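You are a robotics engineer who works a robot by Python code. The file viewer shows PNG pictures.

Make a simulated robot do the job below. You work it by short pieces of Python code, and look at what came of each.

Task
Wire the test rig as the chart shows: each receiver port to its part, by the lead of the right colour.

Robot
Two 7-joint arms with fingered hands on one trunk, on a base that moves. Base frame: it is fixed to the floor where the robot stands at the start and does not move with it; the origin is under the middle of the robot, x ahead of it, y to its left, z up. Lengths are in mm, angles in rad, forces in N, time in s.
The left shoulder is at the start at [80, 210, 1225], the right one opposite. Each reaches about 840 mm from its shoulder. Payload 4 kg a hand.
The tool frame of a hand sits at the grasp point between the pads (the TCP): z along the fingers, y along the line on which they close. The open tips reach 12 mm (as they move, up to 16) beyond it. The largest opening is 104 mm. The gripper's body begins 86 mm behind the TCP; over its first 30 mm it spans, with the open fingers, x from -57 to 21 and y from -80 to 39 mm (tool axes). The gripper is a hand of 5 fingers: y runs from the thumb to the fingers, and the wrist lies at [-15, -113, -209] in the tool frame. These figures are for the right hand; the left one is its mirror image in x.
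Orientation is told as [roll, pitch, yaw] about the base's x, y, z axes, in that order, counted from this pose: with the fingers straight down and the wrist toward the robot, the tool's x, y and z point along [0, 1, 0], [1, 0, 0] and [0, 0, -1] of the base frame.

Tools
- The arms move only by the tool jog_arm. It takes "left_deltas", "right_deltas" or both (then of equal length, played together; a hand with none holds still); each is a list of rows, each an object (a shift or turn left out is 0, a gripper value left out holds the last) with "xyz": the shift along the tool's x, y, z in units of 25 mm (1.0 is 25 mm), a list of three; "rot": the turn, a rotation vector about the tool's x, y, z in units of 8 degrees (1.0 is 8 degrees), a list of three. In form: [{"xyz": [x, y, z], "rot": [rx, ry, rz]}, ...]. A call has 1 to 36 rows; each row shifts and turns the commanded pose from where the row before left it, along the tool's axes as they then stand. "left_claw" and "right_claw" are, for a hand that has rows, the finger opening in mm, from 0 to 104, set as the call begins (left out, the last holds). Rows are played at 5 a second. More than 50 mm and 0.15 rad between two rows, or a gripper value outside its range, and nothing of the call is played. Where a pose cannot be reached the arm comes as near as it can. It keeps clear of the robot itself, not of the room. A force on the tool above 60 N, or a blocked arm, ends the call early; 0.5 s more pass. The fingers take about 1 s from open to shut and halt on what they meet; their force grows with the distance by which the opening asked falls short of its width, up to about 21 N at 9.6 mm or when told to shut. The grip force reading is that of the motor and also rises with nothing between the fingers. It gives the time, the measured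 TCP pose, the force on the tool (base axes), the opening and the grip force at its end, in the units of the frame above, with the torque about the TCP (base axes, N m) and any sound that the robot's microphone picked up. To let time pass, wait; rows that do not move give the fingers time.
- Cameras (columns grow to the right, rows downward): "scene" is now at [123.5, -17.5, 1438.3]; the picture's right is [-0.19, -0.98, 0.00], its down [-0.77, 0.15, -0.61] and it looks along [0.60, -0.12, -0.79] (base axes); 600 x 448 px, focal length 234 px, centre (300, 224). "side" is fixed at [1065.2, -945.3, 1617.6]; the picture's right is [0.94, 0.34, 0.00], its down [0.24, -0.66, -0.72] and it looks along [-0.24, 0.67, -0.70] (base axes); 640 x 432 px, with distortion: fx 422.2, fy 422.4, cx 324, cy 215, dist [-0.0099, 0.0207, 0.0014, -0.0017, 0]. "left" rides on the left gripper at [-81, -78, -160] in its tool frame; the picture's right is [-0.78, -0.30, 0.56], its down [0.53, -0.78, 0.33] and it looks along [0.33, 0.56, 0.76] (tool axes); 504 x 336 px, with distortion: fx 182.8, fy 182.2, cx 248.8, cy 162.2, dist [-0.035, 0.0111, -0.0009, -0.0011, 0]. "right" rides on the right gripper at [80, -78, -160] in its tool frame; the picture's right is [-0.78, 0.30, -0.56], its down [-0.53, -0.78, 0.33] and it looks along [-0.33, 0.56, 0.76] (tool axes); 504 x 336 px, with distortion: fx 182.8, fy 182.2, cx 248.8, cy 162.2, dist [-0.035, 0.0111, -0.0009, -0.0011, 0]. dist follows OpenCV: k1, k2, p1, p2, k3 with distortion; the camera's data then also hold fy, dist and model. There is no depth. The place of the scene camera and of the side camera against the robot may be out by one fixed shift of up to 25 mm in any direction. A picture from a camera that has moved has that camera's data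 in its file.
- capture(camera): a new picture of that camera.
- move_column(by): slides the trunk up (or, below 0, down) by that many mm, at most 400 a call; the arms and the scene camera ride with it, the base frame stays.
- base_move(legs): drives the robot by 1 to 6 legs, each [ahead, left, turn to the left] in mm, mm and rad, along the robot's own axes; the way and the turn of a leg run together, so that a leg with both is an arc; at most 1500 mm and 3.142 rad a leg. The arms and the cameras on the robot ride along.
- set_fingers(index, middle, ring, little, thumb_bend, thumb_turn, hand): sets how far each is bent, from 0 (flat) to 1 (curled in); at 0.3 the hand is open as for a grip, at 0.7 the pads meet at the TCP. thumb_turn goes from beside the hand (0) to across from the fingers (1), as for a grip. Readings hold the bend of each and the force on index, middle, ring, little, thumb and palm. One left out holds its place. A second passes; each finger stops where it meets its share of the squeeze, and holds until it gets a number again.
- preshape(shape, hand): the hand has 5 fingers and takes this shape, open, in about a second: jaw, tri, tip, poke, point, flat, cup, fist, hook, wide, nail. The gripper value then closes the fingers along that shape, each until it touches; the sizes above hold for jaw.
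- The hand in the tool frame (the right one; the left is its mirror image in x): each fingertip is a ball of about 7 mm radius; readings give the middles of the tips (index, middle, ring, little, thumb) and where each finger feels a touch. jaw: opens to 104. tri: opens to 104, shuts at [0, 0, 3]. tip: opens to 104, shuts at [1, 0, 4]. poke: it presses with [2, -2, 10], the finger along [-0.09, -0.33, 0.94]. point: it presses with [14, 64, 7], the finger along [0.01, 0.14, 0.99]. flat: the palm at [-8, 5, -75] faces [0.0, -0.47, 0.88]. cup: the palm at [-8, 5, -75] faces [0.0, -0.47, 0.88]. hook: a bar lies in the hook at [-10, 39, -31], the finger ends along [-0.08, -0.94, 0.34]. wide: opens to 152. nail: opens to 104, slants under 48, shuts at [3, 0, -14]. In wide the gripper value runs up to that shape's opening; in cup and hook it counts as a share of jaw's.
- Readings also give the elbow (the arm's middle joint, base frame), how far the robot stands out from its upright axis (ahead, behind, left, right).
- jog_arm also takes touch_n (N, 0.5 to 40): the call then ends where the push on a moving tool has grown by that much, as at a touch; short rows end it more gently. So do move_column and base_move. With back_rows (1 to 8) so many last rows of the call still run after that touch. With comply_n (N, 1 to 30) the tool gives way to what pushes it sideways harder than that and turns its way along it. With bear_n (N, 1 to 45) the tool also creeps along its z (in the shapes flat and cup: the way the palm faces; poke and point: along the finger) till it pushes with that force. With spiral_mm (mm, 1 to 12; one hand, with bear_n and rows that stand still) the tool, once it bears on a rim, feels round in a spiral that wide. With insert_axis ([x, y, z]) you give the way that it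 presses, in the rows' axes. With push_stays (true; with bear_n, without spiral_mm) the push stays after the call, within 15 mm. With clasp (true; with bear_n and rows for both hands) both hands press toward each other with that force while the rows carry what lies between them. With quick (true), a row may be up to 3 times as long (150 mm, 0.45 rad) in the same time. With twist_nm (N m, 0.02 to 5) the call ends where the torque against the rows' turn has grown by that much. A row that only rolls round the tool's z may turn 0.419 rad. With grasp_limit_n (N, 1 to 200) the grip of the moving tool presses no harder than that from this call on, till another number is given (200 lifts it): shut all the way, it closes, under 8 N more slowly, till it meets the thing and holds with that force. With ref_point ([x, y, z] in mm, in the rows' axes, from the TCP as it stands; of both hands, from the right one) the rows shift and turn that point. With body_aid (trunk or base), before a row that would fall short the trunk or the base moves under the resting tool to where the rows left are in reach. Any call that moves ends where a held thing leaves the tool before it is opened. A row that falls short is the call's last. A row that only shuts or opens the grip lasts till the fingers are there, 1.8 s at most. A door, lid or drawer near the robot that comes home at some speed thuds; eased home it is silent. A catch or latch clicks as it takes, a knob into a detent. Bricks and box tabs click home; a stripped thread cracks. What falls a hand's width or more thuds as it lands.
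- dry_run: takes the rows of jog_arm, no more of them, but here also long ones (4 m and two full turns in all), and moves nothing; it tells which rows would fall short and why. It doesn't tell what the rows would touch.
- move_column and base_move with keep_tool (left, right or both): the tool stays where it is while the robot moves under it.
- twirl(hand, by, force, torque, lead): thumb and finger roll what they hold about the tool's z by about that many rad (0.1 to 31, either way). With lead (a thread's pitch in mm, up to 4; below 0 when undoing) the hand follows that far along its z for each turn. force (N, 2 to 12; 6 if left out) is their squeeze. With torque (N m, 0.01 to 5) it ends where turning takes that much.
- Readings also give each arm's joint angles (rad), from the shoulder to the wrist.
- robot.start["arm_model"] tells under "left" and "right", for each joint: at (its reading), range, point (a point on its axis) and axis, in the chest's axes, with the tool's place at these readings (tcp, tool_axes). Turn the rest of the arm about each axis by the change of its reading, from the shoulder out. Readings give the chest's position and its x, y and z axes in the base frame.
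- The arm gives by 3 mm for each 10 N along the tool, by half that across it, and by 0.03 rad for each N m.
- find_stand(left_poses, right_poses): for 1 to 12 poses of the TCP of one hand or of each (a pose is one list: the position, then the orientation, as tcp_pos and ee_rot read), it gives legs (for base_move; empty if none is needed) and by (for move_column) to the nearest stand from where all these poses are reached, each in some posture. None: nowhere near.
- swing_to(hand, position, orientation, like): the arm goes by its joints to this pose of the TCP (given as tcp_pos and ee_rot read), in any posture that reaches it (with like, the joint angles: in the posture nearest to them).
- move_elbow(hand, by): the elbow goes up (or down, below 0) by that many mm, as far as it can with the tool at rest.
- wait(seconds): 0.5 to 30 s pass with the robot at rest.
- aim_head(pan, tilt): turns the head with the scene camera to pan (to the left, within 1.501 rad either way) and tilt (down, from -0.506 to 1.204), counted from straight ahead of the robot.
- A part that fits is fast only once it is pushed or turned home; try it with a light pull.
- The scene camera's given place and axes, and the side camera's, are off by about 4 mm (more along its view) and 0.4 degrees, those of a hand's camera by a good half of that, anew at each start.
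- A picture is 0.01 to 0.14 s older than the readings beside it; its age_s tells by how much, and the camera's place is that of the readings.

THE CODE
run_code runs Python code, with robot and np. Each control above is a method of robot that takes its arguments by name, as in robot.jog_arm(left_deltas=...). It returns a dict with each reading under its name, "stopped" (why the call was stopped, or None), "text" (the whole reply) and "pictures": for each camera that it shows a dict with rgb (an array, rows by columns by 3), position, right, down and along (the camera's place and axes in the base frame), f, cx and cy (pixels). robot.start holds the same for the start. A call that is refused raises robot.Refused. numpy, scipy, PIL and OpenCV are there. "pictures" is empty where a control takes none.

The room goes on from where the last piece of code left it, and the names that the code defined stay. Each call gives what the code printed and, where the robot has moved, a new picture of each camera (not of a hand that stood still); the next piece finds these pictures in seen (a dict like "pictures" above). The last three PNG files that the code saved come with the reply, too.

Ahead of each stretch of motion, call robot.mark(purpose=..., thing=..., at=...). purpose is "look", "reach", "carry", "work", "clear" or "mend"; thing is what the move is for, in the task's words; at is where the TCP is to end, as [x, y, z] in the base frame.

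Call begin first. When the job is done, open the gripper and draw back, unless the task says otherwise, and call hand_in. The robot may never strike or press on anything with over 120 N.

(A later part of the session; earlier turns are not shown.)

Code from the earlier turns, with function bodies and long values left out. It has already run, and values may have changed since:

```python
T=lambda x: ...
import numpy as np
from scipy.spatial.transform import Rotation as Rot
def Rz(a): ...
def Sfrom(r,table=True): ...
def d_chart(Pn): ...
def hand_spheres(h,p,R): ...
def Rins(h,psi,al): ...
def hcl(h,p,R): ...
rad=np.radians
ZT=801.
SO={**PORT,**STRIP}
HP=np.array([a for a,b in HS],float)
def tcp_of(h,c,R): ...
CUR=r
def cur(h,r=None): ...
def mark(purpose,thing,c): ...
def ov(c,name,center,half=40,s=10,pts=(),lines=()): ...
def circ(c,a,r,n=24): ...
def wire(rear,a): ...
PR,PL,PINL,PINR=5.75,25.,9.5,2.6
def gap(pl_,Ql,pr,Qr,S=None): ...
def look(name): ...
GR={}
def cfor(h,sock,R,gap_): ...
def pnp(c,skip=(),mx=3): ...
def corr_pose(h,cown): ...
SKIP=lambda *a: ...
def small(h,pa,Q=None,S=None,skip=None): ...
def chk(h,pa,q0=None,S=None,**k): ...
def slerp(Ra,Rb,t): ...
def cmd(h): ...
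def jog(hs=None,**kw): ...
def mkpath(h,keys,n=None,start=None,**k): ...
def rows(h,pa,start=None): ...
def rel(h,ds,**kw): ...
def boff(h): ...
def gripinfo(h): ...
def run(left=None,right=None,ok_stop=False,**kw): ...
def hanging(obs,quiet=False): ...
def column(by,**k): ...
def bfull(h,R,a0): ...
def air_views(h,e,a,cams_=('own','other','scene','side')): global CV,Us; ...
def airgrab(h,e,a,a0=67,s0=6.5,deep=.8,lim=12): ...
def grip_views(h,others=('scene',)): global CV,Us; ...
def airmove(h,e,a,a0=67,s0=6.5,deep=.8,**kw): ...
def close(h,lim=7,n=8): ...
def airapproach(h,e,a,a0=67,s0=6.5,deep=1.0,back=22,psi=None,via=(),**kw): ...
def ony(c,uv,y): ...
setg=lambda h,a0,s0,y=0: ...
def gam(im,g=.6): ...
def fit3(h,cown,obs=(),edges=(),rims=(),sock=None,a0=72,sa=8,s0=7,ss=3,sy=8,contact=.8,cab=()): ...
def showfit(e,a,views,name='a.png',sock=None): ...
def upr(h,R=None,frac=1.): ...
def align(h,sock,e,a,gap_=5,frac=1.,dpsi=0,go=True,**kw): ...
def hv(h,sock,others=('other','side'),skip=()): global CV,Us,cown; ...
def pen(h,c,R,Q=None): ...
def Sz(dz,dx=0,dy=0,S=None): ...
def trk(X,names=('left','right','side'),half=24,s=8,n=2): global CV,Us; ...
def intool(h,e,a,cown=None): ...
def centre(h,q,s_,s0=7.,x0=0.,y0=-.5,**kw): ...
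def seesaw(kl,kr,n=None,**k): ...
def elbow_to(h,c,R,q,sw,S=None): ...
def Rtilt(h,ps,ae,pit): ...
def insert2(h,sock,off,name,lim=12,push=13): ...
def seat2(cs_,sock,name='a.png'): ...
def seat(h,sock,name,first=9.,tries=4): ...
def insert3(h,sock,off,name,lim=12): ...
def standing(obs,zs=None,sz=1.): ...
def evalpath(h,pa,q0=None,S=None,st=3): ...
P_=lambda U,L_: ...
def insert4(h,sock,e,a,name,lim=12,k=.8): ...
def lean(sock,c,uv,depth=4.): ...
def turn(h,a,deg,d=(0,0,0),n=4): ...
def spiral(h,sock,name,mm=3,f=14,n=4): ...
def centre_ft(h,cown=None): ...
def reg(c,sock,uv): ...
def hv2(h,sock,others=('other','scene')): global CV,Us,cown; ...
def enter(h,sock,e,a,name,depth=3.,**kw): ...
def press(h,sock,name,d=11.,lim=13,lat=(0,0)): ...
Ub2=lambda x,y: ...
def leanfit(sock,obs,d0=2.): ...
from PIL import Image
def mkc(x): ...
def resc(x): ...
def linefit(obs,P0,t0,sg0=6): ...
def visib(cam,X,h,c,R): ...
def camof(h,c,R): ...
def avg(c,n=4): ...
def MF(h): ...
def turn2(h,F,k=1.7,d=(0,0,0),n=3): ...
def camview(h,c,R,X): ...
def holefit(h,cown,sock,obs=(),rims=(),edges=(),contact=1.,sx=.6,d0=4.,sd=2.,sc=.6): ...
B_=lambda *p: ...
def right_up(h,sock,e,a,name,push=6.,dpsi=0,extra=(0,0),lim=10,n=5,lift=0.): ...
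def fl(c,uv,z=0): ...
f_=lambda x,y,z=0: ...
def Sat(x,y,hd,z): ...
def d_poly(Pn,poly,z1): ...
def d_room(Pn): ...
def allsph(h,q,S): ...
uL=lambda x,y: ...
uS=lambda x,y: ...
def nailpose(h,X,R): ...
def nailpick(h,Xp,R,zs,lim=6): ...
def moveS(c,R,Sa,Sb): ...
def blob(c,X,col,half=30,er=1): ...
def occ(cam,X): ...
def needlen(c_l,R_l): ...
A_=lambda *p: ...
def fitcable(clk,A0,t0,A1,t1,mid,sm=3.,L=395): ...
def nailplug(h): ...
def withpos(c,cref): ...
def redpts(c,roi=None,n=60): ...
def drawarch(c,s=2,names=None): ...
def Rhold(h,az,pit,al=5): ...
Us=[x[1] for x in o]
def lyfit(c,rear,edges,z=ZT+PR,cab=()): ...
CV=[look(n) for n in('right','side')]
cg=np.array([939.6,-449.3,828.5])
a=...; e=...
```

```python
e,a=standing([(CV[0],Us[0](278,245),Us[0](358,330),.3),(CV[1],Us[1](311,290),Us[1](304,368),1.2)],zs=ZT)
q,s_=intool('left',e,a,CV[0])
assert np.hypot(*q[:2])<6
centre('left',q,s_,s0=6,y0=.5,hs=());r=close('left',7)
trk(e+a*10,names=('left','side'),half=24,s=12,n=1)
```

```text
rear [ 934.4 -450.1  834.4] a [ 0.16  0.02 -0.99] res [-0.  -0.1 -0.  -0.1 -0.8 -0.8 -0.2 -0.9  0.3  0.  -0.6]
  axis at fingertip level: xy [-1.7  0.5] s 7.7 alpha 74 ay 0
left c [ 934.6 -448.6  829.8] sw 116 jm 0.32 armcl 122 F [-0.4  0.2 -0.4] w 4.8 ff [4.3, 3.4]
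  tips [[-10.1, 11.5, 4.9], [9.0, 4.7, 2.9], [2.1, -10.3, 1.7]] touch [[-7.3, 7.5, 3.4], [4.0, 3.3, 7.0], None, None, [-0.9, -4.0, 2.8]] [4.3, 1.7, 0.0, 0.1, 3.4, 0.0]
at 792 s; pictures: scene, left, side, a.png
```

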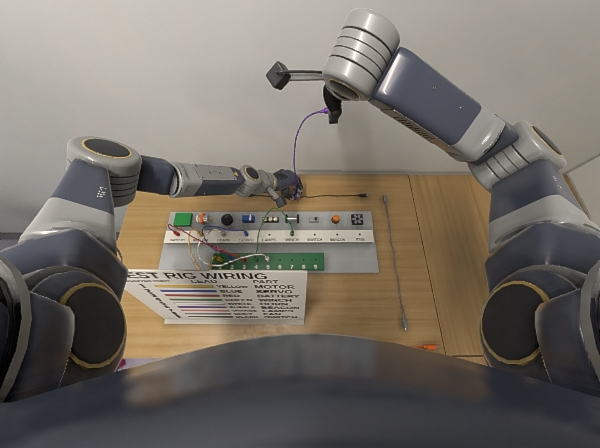

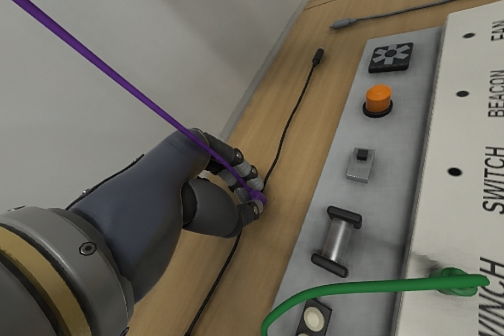

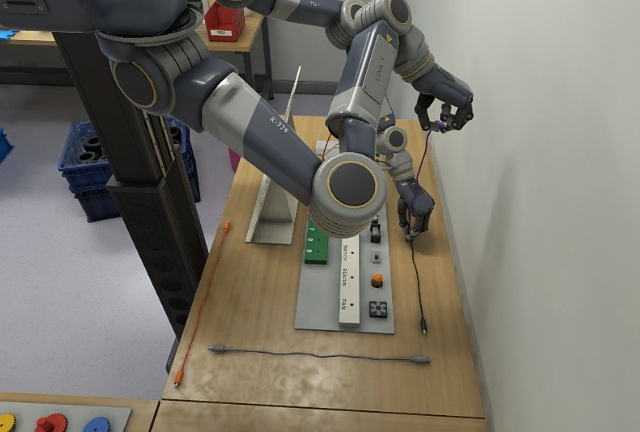

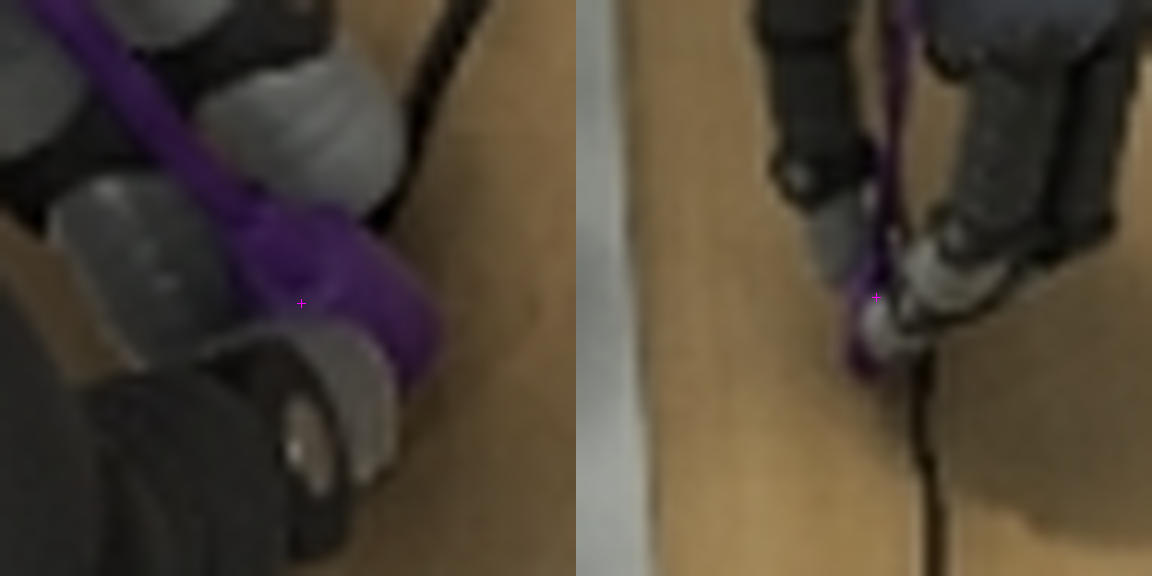

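```python
cl,Rl=cmd('left');mark('mend','purple lead, free plug',cl-Rl[:,0]*4)
d=-Rl[:,0]*3.6;d[2]=0
r=rel('left',[[0,0,0]]*2+[d/2]*2+[[0,0,0]],left_claw=18);gripinfo('left')
trk(e+a*10,names=('left','side'),half=24,s=12,n=1)
```

```text
left c [ 932.7 -451.4  830.8] sw 117 jm 0.31 armcl 124 F [ 1.3 -0.3  0.4] w 16.8 ff [0.1, 0.0]
  tips [[-8.7, 16.0, 4.0], [9.2, 17.0, 4.5], [0.1, -17.1, 3.1]] touch None [0.1, 0.0, 0.0, 0.1, 0.0, 0.1]
at 795 s; pictures: scene, left, side, a.png
```

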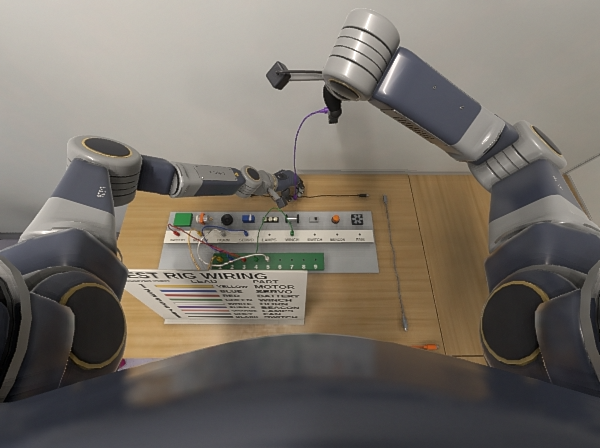

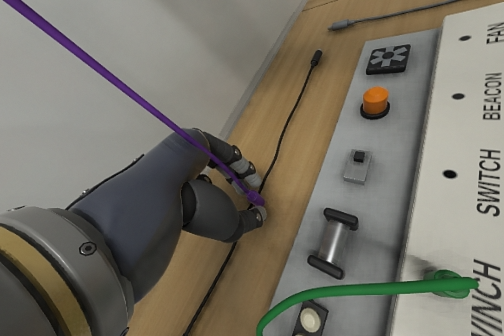

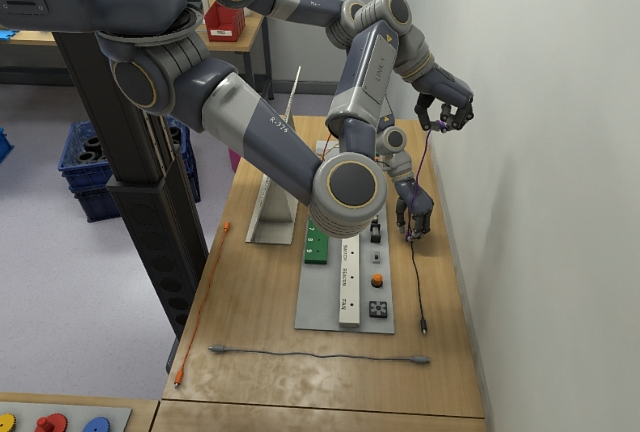

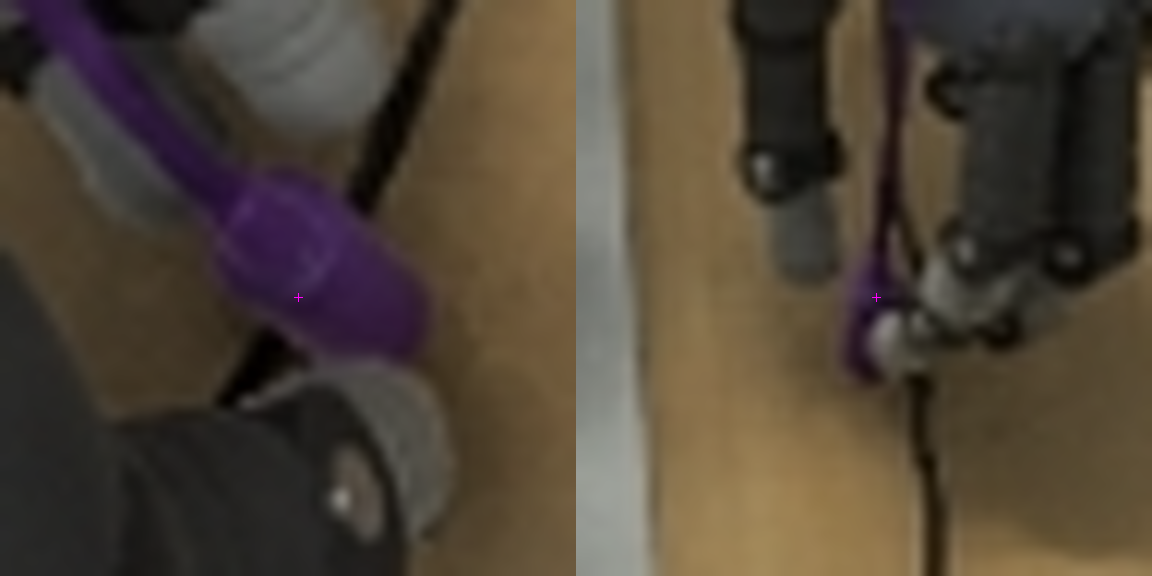

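```python
e,a=standing([(CV[0],Us[0](278,238),Us[0](368,315),.3),(CV[1],Us[1](300,287),Us[1](290,365),1.2)],zs=ZT)
q,s_=intool('left',e,a,CV[0])
cc,R=corr_pose('left',CV[0]);p=tcp_of('left',cc,R);ft=np.array(CUR['left_fingertips'])
im,_=ov(CV[0],None,e+a*10,30,14,lines=wire(e,a)+[circ(p+R@ft[i],(p+R@ft[i]-T(CV[0]['position']))/np.linalg.norm(p+R@ft[i]-T(CV[0]['position'])),7) for i in(0,1,4)]);Image.fromarray(gam(im)).save('a.png')
```

```text
rear [ 933.9 -452.5  834.7] a [ 0.13 -0.01 -0.99] res [ 0.  -0.1  0.1 -0.  -0.1 -1.   0.5 -0.9  0.3 -0.  -0.4]
  axis at fingertip level: xy [-0.1  2. ] s 3.8 alpha 76 ay 0
at 795 s; pictures: a.png
```

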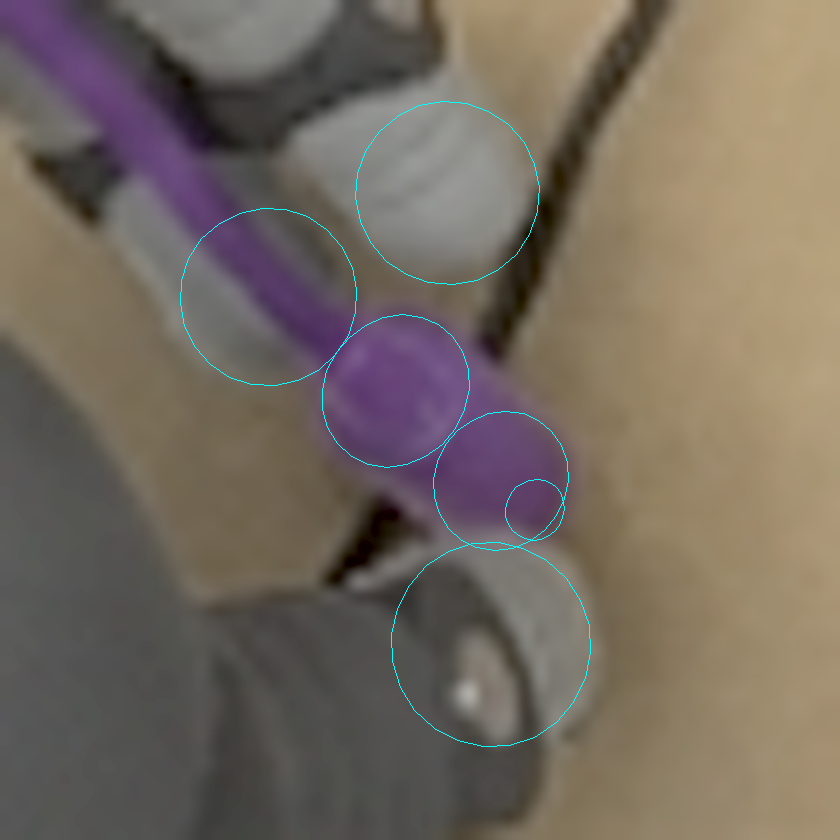

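```python
mark('reach','purple lead, free plug',e+a*6)
centre('left',q,s_,s0=5.5,x0=-.8,y0=1.5,hs=());r=close('left',7,n=6)
trk(e+a*10,names=('left','side'),half=24,s=12,n=1)
```

```text
left c [ 931.7 -453.9  828. ] sw 117 jm 0.31 armcl 123 F [0.6 1.  0.2] w 3.1 ff [3.1, 6.9]
  tips [[-9.2, 7.7, 4.2], [9.4, 10.1, 3.8], [-0.7, -9.2, 2.8]] touch [[-5.5, 5.7, 3.3], [4.9, 6.3, 4.5], None, None, [-0.2, -4.6, 2.2]] [3.1, 4.7, 0.0, 0.0, 6.9, 0.0]
at 799 s; pictures: scene, left, side, a.png
```

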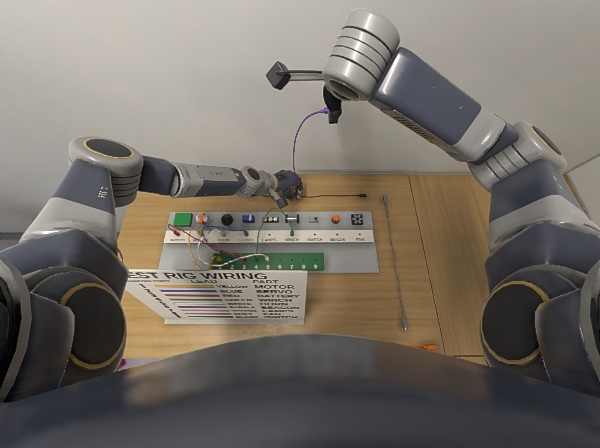

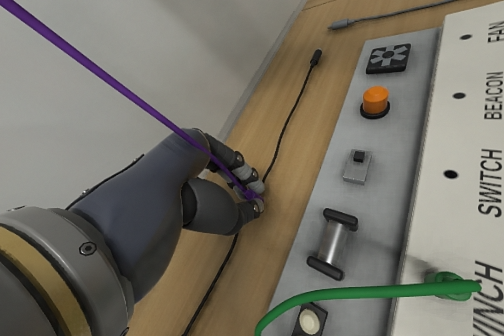

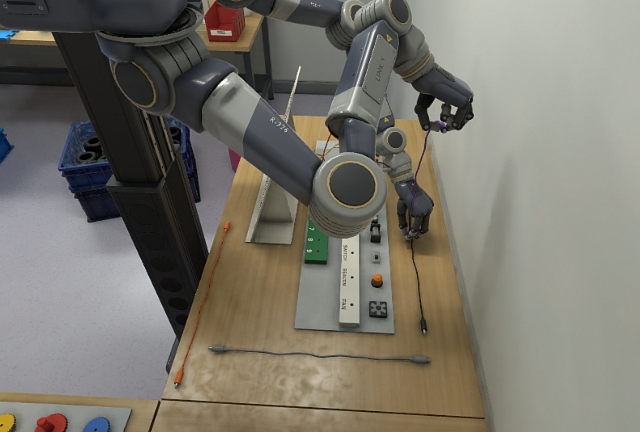

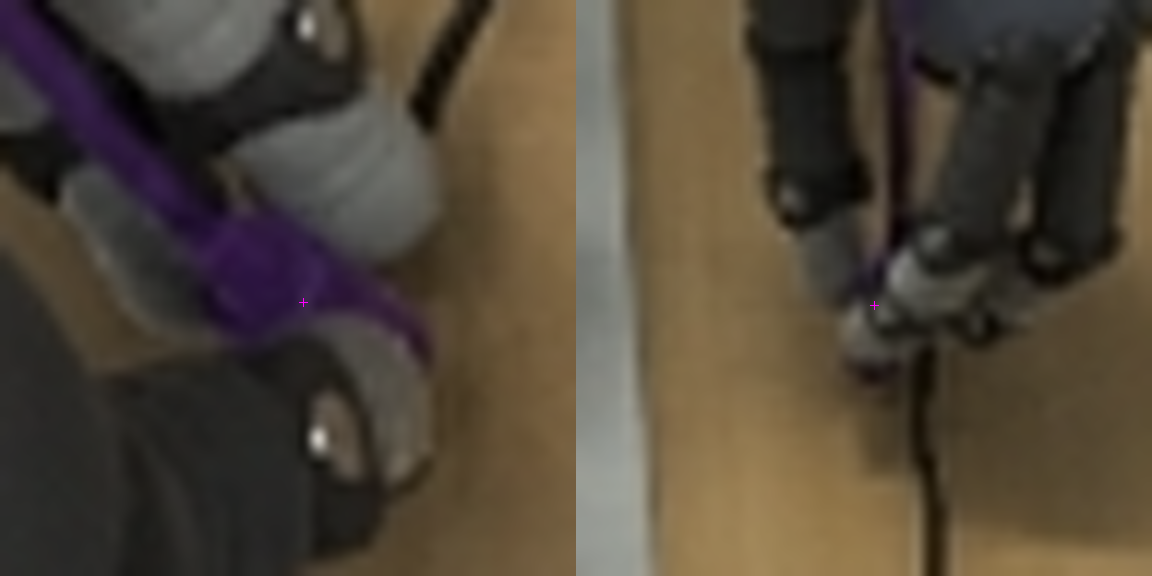

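```python
e,a=fit3('left',CV[0],obs=[(CV[0],Us[0](265,275),0,.3)],edges=[(CV[0],Us[0](335,250),.3),(CV[0],Us[0](410,310),.3)],a0=76,s0=6,sy=5)
S0=Sfrom(CUR);S1=Sz(66);cl,Rl=cmd('left');cr,Rr=cmd('right');up=np.array([0,0,66.])
R6=upr('left',Rins('left',rad(90),rad(75)));c6=cfor('left',6,R6,27)
pl=mkpath('left',[(np.array([880,-462,935.]),slerp(Rl,R6,.3)),(np.array([770,-450,935.]),slerp(Rl,R6,.9)),(c6+[8,-14,22],R6),(c6,R6)],start=(cl+up,Rl),v=20);dl,Ql=evalpath('left',pl,S=S1);print(len(pl),dl,Ql[-1].round(2));small('left',pl,Ql,S1)
for ch,az,pit in[([790,-540,1170],-60,-5),([790,-550,1150],-75,-15),([810,-560,1130],-80,-10),([770,-540,1160],-50,-10)]:
    Rh2=Rhold('right',az,pit);pr=mkpath('right',[(np.array([870,-555,1245.]),slerp(Rr,Rh2,.4)),(np.array(ch,float),Rh2)],start=(cr+up,Rr),n=len(pl));d,Qr=evalpath('right',pr,S=S1)
    D=[np.linalg.norm(p[0]+[0,0,17]-q_[0]) for p,q_ in zip(pr,pl)];print(ch,d,Qr[-1].round(2),gap(pl,Ql,pr,Qr,S=S1),'dist',int(D[0]),int(max(D)),int(D[-1]))
```

```text
left alpha 76.7 ay 1.2 s 6.3 rear(tool) [ 1.   0.8 -3.3] a [ 0.14 -0.03 -0.99] tip-hole  sd [2.2 0.8 1.7] 
  res [ 0.4 -0.4 -1.3  0.   4.8  0.4  0.8  0.1  0.1  0.2]
17 {'j2': 1.29, 'jm': 0.03, 'q6': 0.05, 'arm': 91, 'body': 146, 'hcl': 13, 'err': 0.0, 'dq': 0.07} [ 0.52  1.12 -2.53  1.37 -0.59  0.31  1.62]
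  rig 40@16 table 83 {'white': '19@16'}
[790, -540, 1170] {'j2': 1.22, 'jm': 0.21, 'q6': 1.46, 'arm': 187, 'body': 71, 'hcl': 70, 'err': 0.0, 'dq': 0.08} [ 0.89  0.95 -1.72  2.35  0.41 -1.46  0.79] 160 dist 380 380 348
[790, -550, 1150] {'j2': 1.22, 'jm': 0.17, 'q6': 1.54, 'arm': 188, 'body': 30, 'hcl': 71, 'err': 0.0, 'dq': 0.12} [ 0.87  0.97 -2.09  2.38 -0.1  -1.54  1.29] 161 dist 380 380 335
[810, -560, 1130] {'j2': 1.22, 'jm': 0.15, 'q6': 1.55, 'arm': 187, 'body': 62, 'hcl': 71, 'err': 0.0, 'dq': 0.1} [ 0.86  0.95 -1.98  2.27  0.03 -1.55  1.26] 165 dist 380 380 328
[770, -540, 1160] {'j2': 1.22, 'jm': 0.14, 'q6': 1.17, 'arm': 188, 'body': 51, 'hcl': 71, 'err': 0.0, 'dq': 0.11} [ 1.19  0.92 -1.96  2.42  0.35 -1.17  0.59] 154 dist 380 380 335
at 799 s; pictures: none, as the robot has not moved
```

```python
mark('carry','purple lead to port 6',c6);r=column(66)
cl,Rl=cmd('left');cr,Rr=cmd('right')
pl=mkpath('left',[(np.array([880,-462,935.]),slerp(Rl,R6,.3)),(np.array([770,-450,935.]),slerp(Rl,R6,.9)),(c6+[8,-14,22],R6),(c6,R6)],v=19);Ql=chk('left',pl)
Rh2=Rhold('right',-75,-5);pr=mkpath('right',[(np.array([875,-555,1235.]),slerp(Rr,Rh2,.4)),(np.array([815,-555,1140.]),Rh2)],n=len(pl));Qr=chk('right',pr)
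r=run(left=pl+pl[-1:],right=pr+pr[-1:]);gripinfo('left')
def hoverpics(sock,names,hf=(20,15,15),dz=32,n=4):
    global CV,Us
    CV=[avg(look(k),n) for k in names];X=SO[sock]+[0,0,dz];o=[ov(c_,None,X,f_,300//f_) for c_,f_ in zip(CV,hf)];Us=[x[1] for x in o];Image.fromarray(np.hstack([gam(x[0]) for x in o])).save('a.png')
hoverpics(6,('left','right','side'),hf=(20,20,15),dz=28)
```

```text
left c [ 931.9 -452.5  895. ] sw 117 jm 0.31 armcl 131 F [-0.1 -1.   0.3] w 3.2 ff [3.1, 6.6]
right c [ 940.2 -537.  1252.3] sw 60 jm 0.22 armcl 184 F [ 0.8 -0.  -1.7] w 6.4 ff [4.9, 4.9]
trunk [ 432.3 -469.8 1437.4]
left n 17 armcl 91 handcl 13 jm 0.03 err 0.0 sw [120, 125, 127, 130, 129, 125] qend [ 0.53  1.12 -2.53  1.37 -0.6   0.31  1.63]
  rig 40@16 table 83 {'white': '19@16'}
right n 17 armcl 187 handcl 71 jm 0.19 err 0.0 sw [60, 60, 61, 64, 69, 73] qend [ 0.84  0.94 -1.81  2.25  0.23 -1.53  1.06]
  rig 312@16 table 347 {}
left c [ 701.2 -405.6  879. ] sw 126 jm 0.03 armcl 88 F [-0.  -0.4 -0.9] w 2.7 ff [4.1, 7.0]
right c [ 815.8 -554.7 1140.1] sw 71 jm 0.31 armcl 214 F [-0.6 -0.6 -1.1] w 6.5 ff [4.7, 4.7]
  err {'left': [-1.4, -1.2, 0.9], 'right': [0.8, 0.3, 0.1]}
  tips [[-8.7, 8.9, 4.1], [9.4, 10.1, 3.8], [-0.7, -9.2, 2.8]] touch [[-3.8, 5.8, 3.7], [5.4, 7.1, 5.4], None, None, [0.8, -2.2, 3.1]] [4.1, 5.8, 0.0, 0.0, 7.0, 0.0]
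at 805 s; pictures: scene, right, left, side, a.png
```

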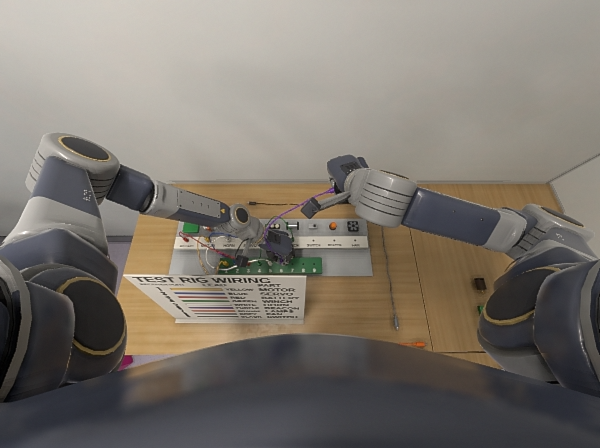

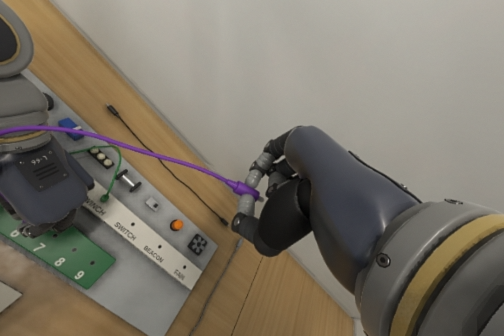

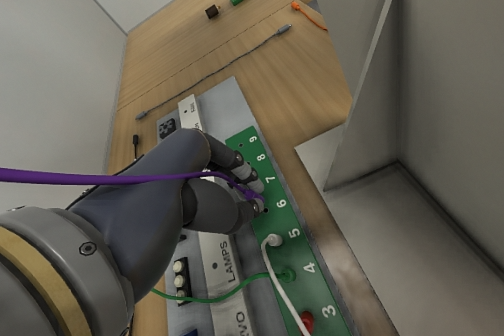

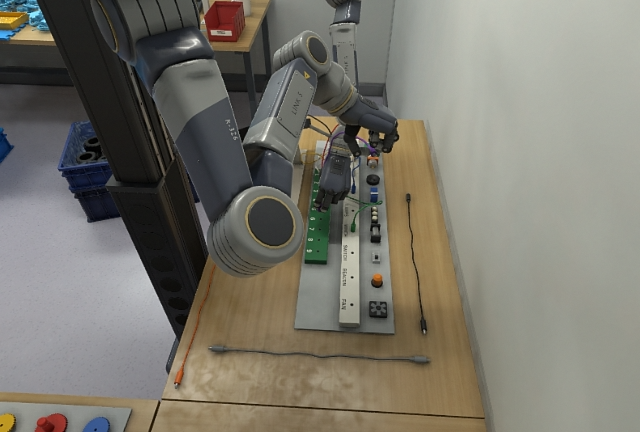

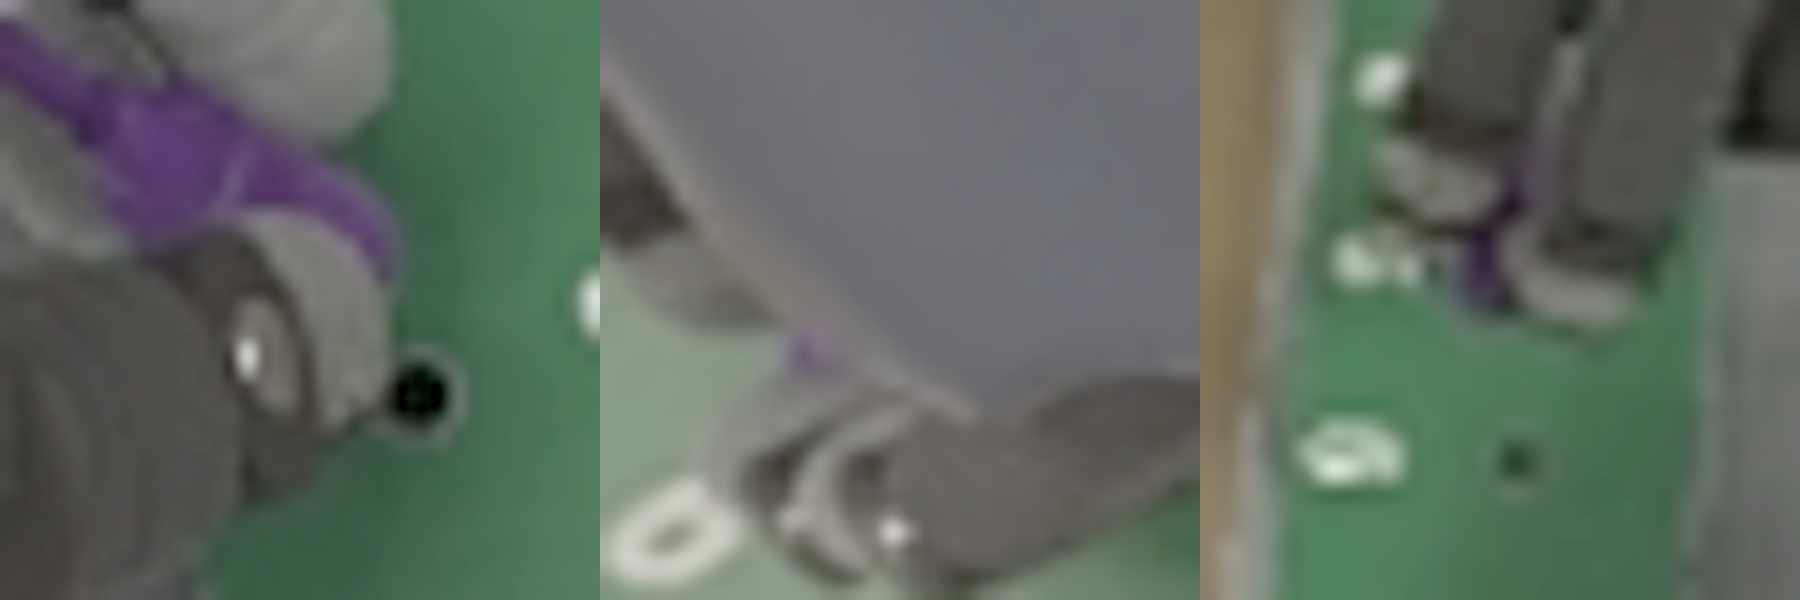

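```python
c0=reg(CV[0],6,Us[0](419,397));c2=reg(CV[2],6,Us[2](318,460))
e,a=fit3('left',c0,obs=[(c0,Us[0](166,160),0,.3)],edges=[(c0,Us[0](285,140),.25),(c0,Us[0](360,195),.25),(c2,Us[2](257,275),.4)],rims=[(c0,Us[0](398,258),PL,.3),(c2,Us[2](288,320),PL,.5)],sock=6,a0=75,s0=6.5,sy=6,contact=1.2)
showfit(e,a,[(c0,20,20),(c2,16,25)],sock=6)
```

```text
reg shift [ 0.1 -0.7  0.3]
reg shift [ 0.1 -0.3 -0.3]
left alpha 82.9 ay -4.6 s 3.6 rear(tool) [ 2.1  3.2 -0.2] a [-0.11  0.1  -0.99] tip-hole [-4.6 -0.7 25.2] sd [0.4 0.7 0.9] 
  res [ 0.5 -0.2  0.1 -0.1 -1.2  0.6  0.4  1.3 -0.3  0.1 -1.   1.  -0.8]
at 805 s; pictures: a.png
```

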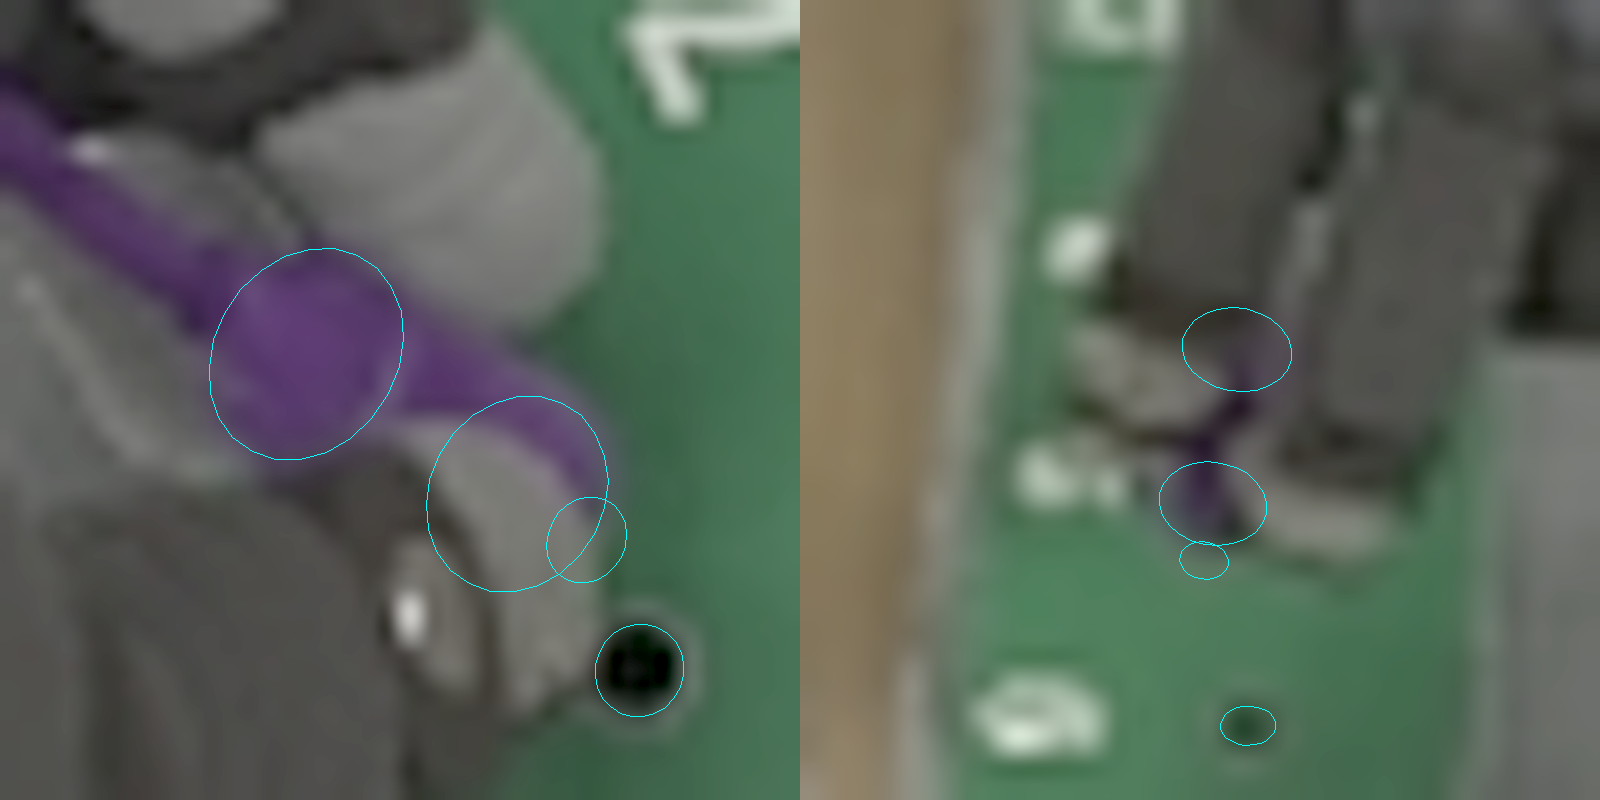

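```python
Ru=upr('left');cu=cfor('left',6,Ru,3);print(hcl('left',tcp_of('left',cu,Ru),Ru),hcl('left',tcp_of('left',cfor('left',6,Ru,14),Ru),Ru));d,Q=evalpath('left',mkpath('left',[(cfor('left',6,Ru,-9),Ru)],v=5));print(d)
assert d['hcl']>-6
r,F,d=enter('left',6,e,a,'purple',depth=4.5);print(MF('left'));gripinfo('left');print('snap' in r['text'])
hoverpics(6,('left','side'),hf=(20,15),dz=16)
```

```text
-6.602182090229988 -6.22697393344097
{'j2': 1.11, 'jm': 0.04, 'q6': 0.32, 'arm': 54, 'body': 156, 'hcl': -7, 'err': 0.0, 'dq': 0.04}
Traceback (most recent call last):
  File "code369", line 2, in <module>
    assert d['hcl']>-6
           ^^^^^^^^^^^
AssertionError
at 805 s; pictures: none, as the robot has not moved
```

```python
Pn,rs=hand_spheres('left',tcp_of('left',cu,Ru),Ru);dd=d_chart(Pn)-rs;j=np.argsort(dd)[:3];print(Pn[j].round(0),rs[j],dd[j].round(0),HP[j])
for dps in(0,-6,-12,-18):
    R_=Rz(rad(dps))@Ru;c_=cfor('left',6,R_,-9);pa=mkpath('left',[(cfor('left',6,R_,3),R_),(c_,R_)],v=5);d,Q=evalpath('left',pa);print(dps,R_[:,1].round(2),d,Q[-1].round(2));small('left',pa,Q,skip=None)
```

```text
[[ 643. -307. 1027.]
 [ 676. -303. 1033.]
 [ 707. -415.  948.]] [21. 12. 16.] [-7. 36. 60.] [[  82.  -81. -165.]
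 [  50.  -85. -175.]
 [   7.   20.  -86.]]
0 [-0.   -1.    0.08] {'j2': 1.11, 'jm': 0.04, 'q6': 0.31, 'arm': 53, 'body': 156, 'hcl': -7, 'err': 0.0, 'dq': 0.07} [ 0.73  0.93 -2.47  1.26 -0.69  0.35  1.37]
  rig 5@8 table 52 {'white': '0@8'}
-6 [-0.11 -0.99  0.08] {'j2': 1.11, 'jm': 0.04, 'q6': 0.32, 'arm': 66, 'body': 154, 'hcl': 3, 'err': 0.0, 'dq': 0.08} [ 0.68  0.94 -2.45  1.22 -0.69  0.44  1.33]
  rig 5@8 table 52 {'white': '0@8'}
-12 [-0.21 -0.97  0.08] {'j2': 1.11, 'jm': 0.04, 'q6': 0.33, 'arm': 77, 'body': 151, 'hcl': 13, 'err': 0.0, 'dq': 0.09} [ 0.62  0.95 -2.43  1.18 -0.7   0.51  1.29]
  rig 6@8 table 52 {'white': '1@8'}
-18 [-0.31 -0.95  0.08] {'j2': 1.11, 'jm': 0.05, 'q6': 0.34, 'arm': 88, 'body': 148, 'hcl': 14, 'err': 0.0, 'dq': 0.1} [ 0.56  0.95 -2.41  1.14 -0.71  0.59  1.25]
  rig 8@8 table 52 {'white': '4@8'}
at 805 s; pictures: none, as the robot has not moved
```

```python
def enter(h,sock,e,a,name,depth=3.,dpsi=0,off=(0,0),**kw):
    mark('work',name+' lead into %s'%(('port %d'%sock) if isinstance(sock,int) else sock),SO[sock]+[0,0,16])
    cc,R=cmd(h);w=np.cross(a,[0,0,-1.]);n=np.linalg.norm(w);dR=Rz(rad(dpsi))@Rot.from_rotvec(w/n*np.arcsin(n)).as_matrix();R2=dR@R
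    tip=e+a*(PL+PINL);rel_=R@(GR[h][0]+GR[h][1]*(PL+PINL));g=min(3.,tip[2]-SO[sock][2])
    c2=cc+(SO[sock]+[off[0],off[1],g]-tip)+rel_-dR@rel_;m=max(2,int(np.ceil(np.linalg.norm(c2-cc)/2.5)),int(np.ceil(Rot.from_matrix(dR).magnitude()/.035)))
    pa=[(cc+(c2-cc)*k/m,slerp(R,R2,k/m)) for k in range(1,m+1)];m2=int(np.ceil(g+depth));pa+=[(c2-[0,0,(g+depth)*k/m2],R2) for k in range(1,m2+1)];pa+=pa[-1:]*3
    hc=min(hcl(h,tcp_of(h,*p_),p_[1]) for p_ in pa[::3]);assert hc>-4,hc
    z0=cur(h)[0][2];r=jog(hs=(),**{h+'_deltas':rows(h,pa)},touch_n=4.5,**kw);F=T(r[h+'_ft_force'])
    d=(z0-cur(h)[0][2])-(cc[2]-c2[2])-g;print('enter: stopped',(r['stopped'] or '')[:30],'depth %.1f'%d,'F',F.round(1),'MF',MF(h),r[h+'_finger forces'],'hcl',int(hc),'SNAP' if 'snap' in r['text'] else '');return r,F,d
r,F,d=enter('left',6,e,a,'purple',depth=4.5,dpsi=-10);gripinfo('left')
hoverpics(6,('left','side'),hf=(20,15),dz=16)
```

```text
enter: stopped  depth 4.2 F [0.6 0.1 1.9] MF [0.13 0.08 3.17] [4.5, 6.0, 0.0, 0.0, 7.3, 0.0] hcl 11 
  tips [[-9.4, 8.1, 3.6], [9.6, 11.5, 3.6], [-0.7, -9.2, 2.8]] touch [[-4.0, 6.1, 2.6], [5.2, 7.3, 4.8], None, None, [0.7, -2.6, 2.8]] [4.5, 6.0, 0.0, 0.0, 7.3, 0.0]
at 810 s; pictures: scene, left, side, a.png
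```

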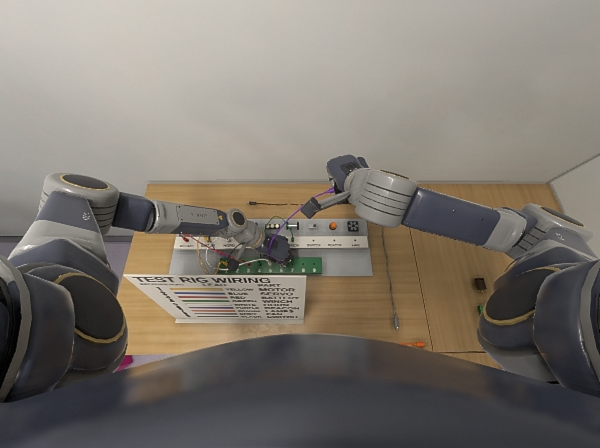

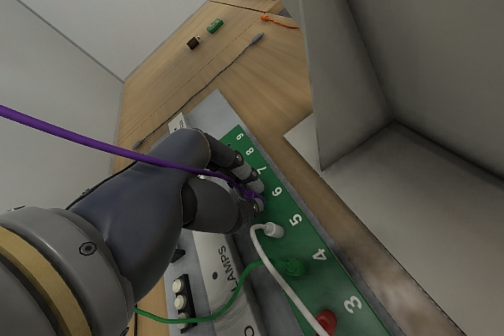

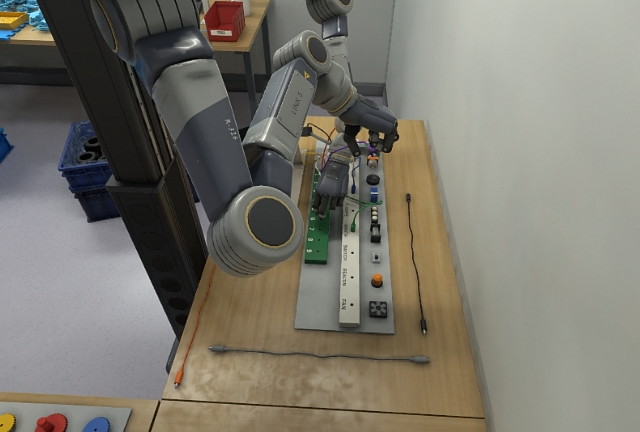

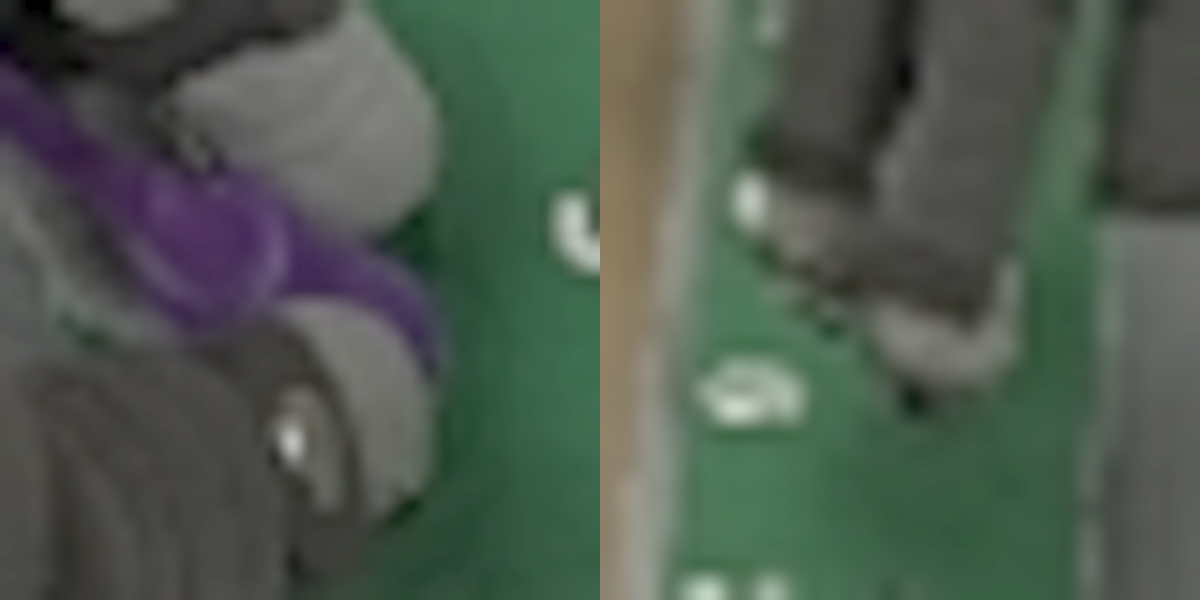

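```python
d0=pnp(CV[0],skip=SKIP(6))
e,a=holefit('left',d0,6,obs=[(d0,Us[0](208,245),0,.25)],rims=[(d0,Us[0](440,345),PL,.3)],edges=[(d0,Us[0](320,228),.25),(d0,Us[0](395,272),.25)],d0=3.8,sd=.7,sc=.8,sx=.5,contact=1.5)
showfit(e,a,[(d0,20,20),(withpos(CV[1],c2),16,25)],sock=6)
```

```text
left holes 1 shift [-0.2  0.3 -0.3] [ 0.2 -0.4  0.3] rms 0.0
tip-hole [-0.1  0.  -3.8] rear-hole [ 0.4  0.  30.7] lean 0.9 camoff [-0.3  0.1  0. ] s 4.7 alpha 84 ay -4 sd [0.44 0.46 0.64 0.02 0.02] 
 res [-0.2  0.6  0.2 -1.1  0.6 -0.1 -0.   0.9 -0.2  0.1  0.1 -0.4  0.2  0.1]
at 810 s; pictures: a.png
```

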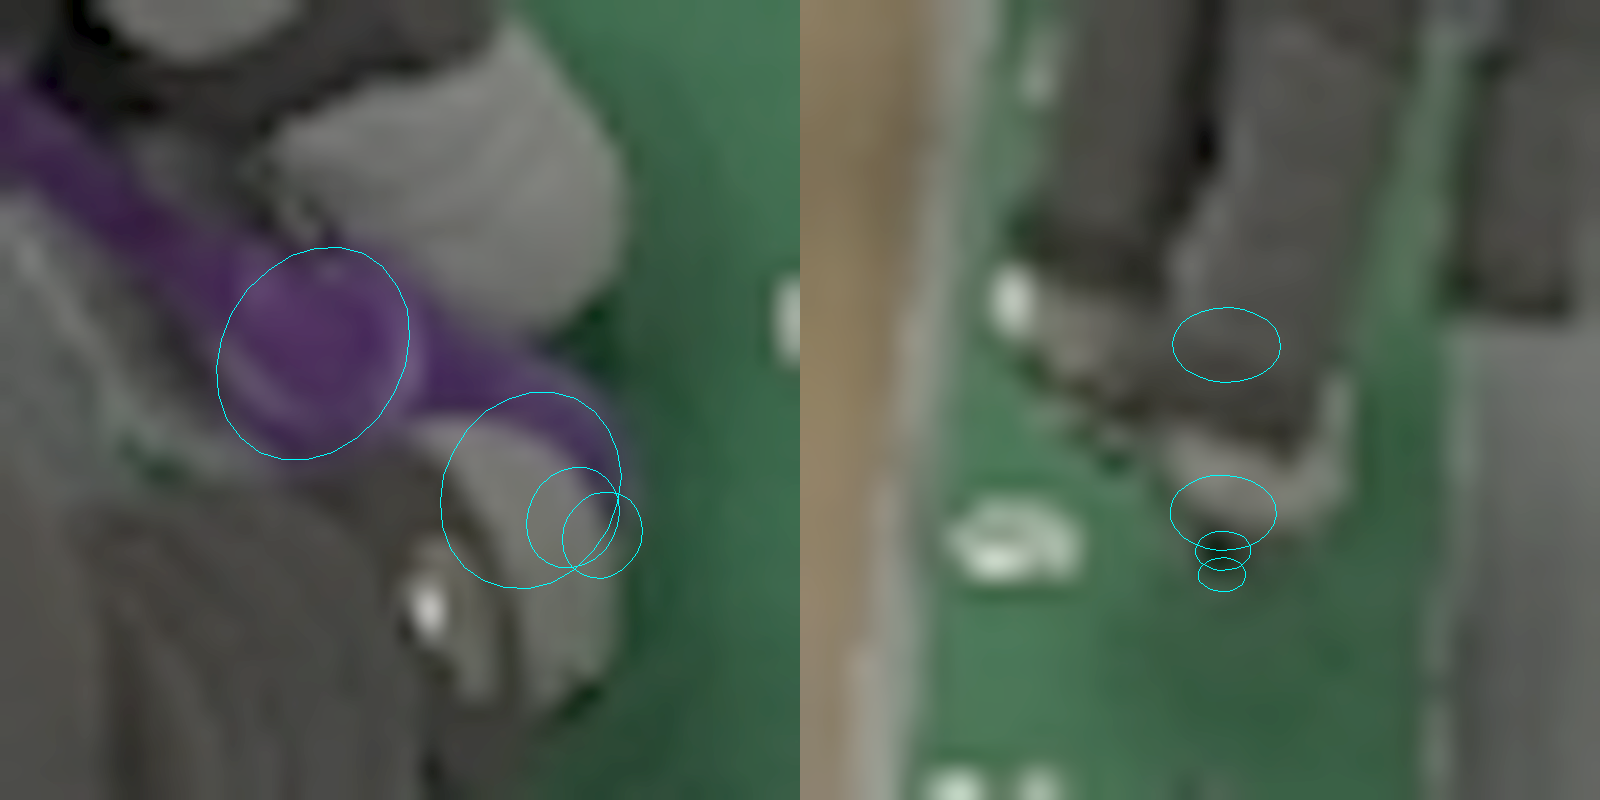

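```python
ok=right_up('left',6,e,a,'purple',push=10,extra=(.1,.5),lim=11,n=3);gripinfo('left')
hoverpics(6,('left','side'),hf=(20,15),dz=16)
```

```text
move [-0.3  0.5 -0. ] hcl 8
NOTE ['heard: snap']
SNAP MF [ 1.2  -1.23 10.06] z 18.2 [7.0, 10.3, 0.1, 0.0, 11.8, 0.0] 
  tips [[-9.4, 8.1, 3.6], [9.6, 11.5, 3.6], [0.0, -7.8, 2.9]] touch [[-3.9, 6.2, 3.0], [4.6, 6.8, 5.8], None, None, [0.4, -3.3, 3.0]] [7.0, 10.3, 0.1, 0.0, 11.8, 0.0]
at 813 s; pictures: scene, left, side, a.png
```

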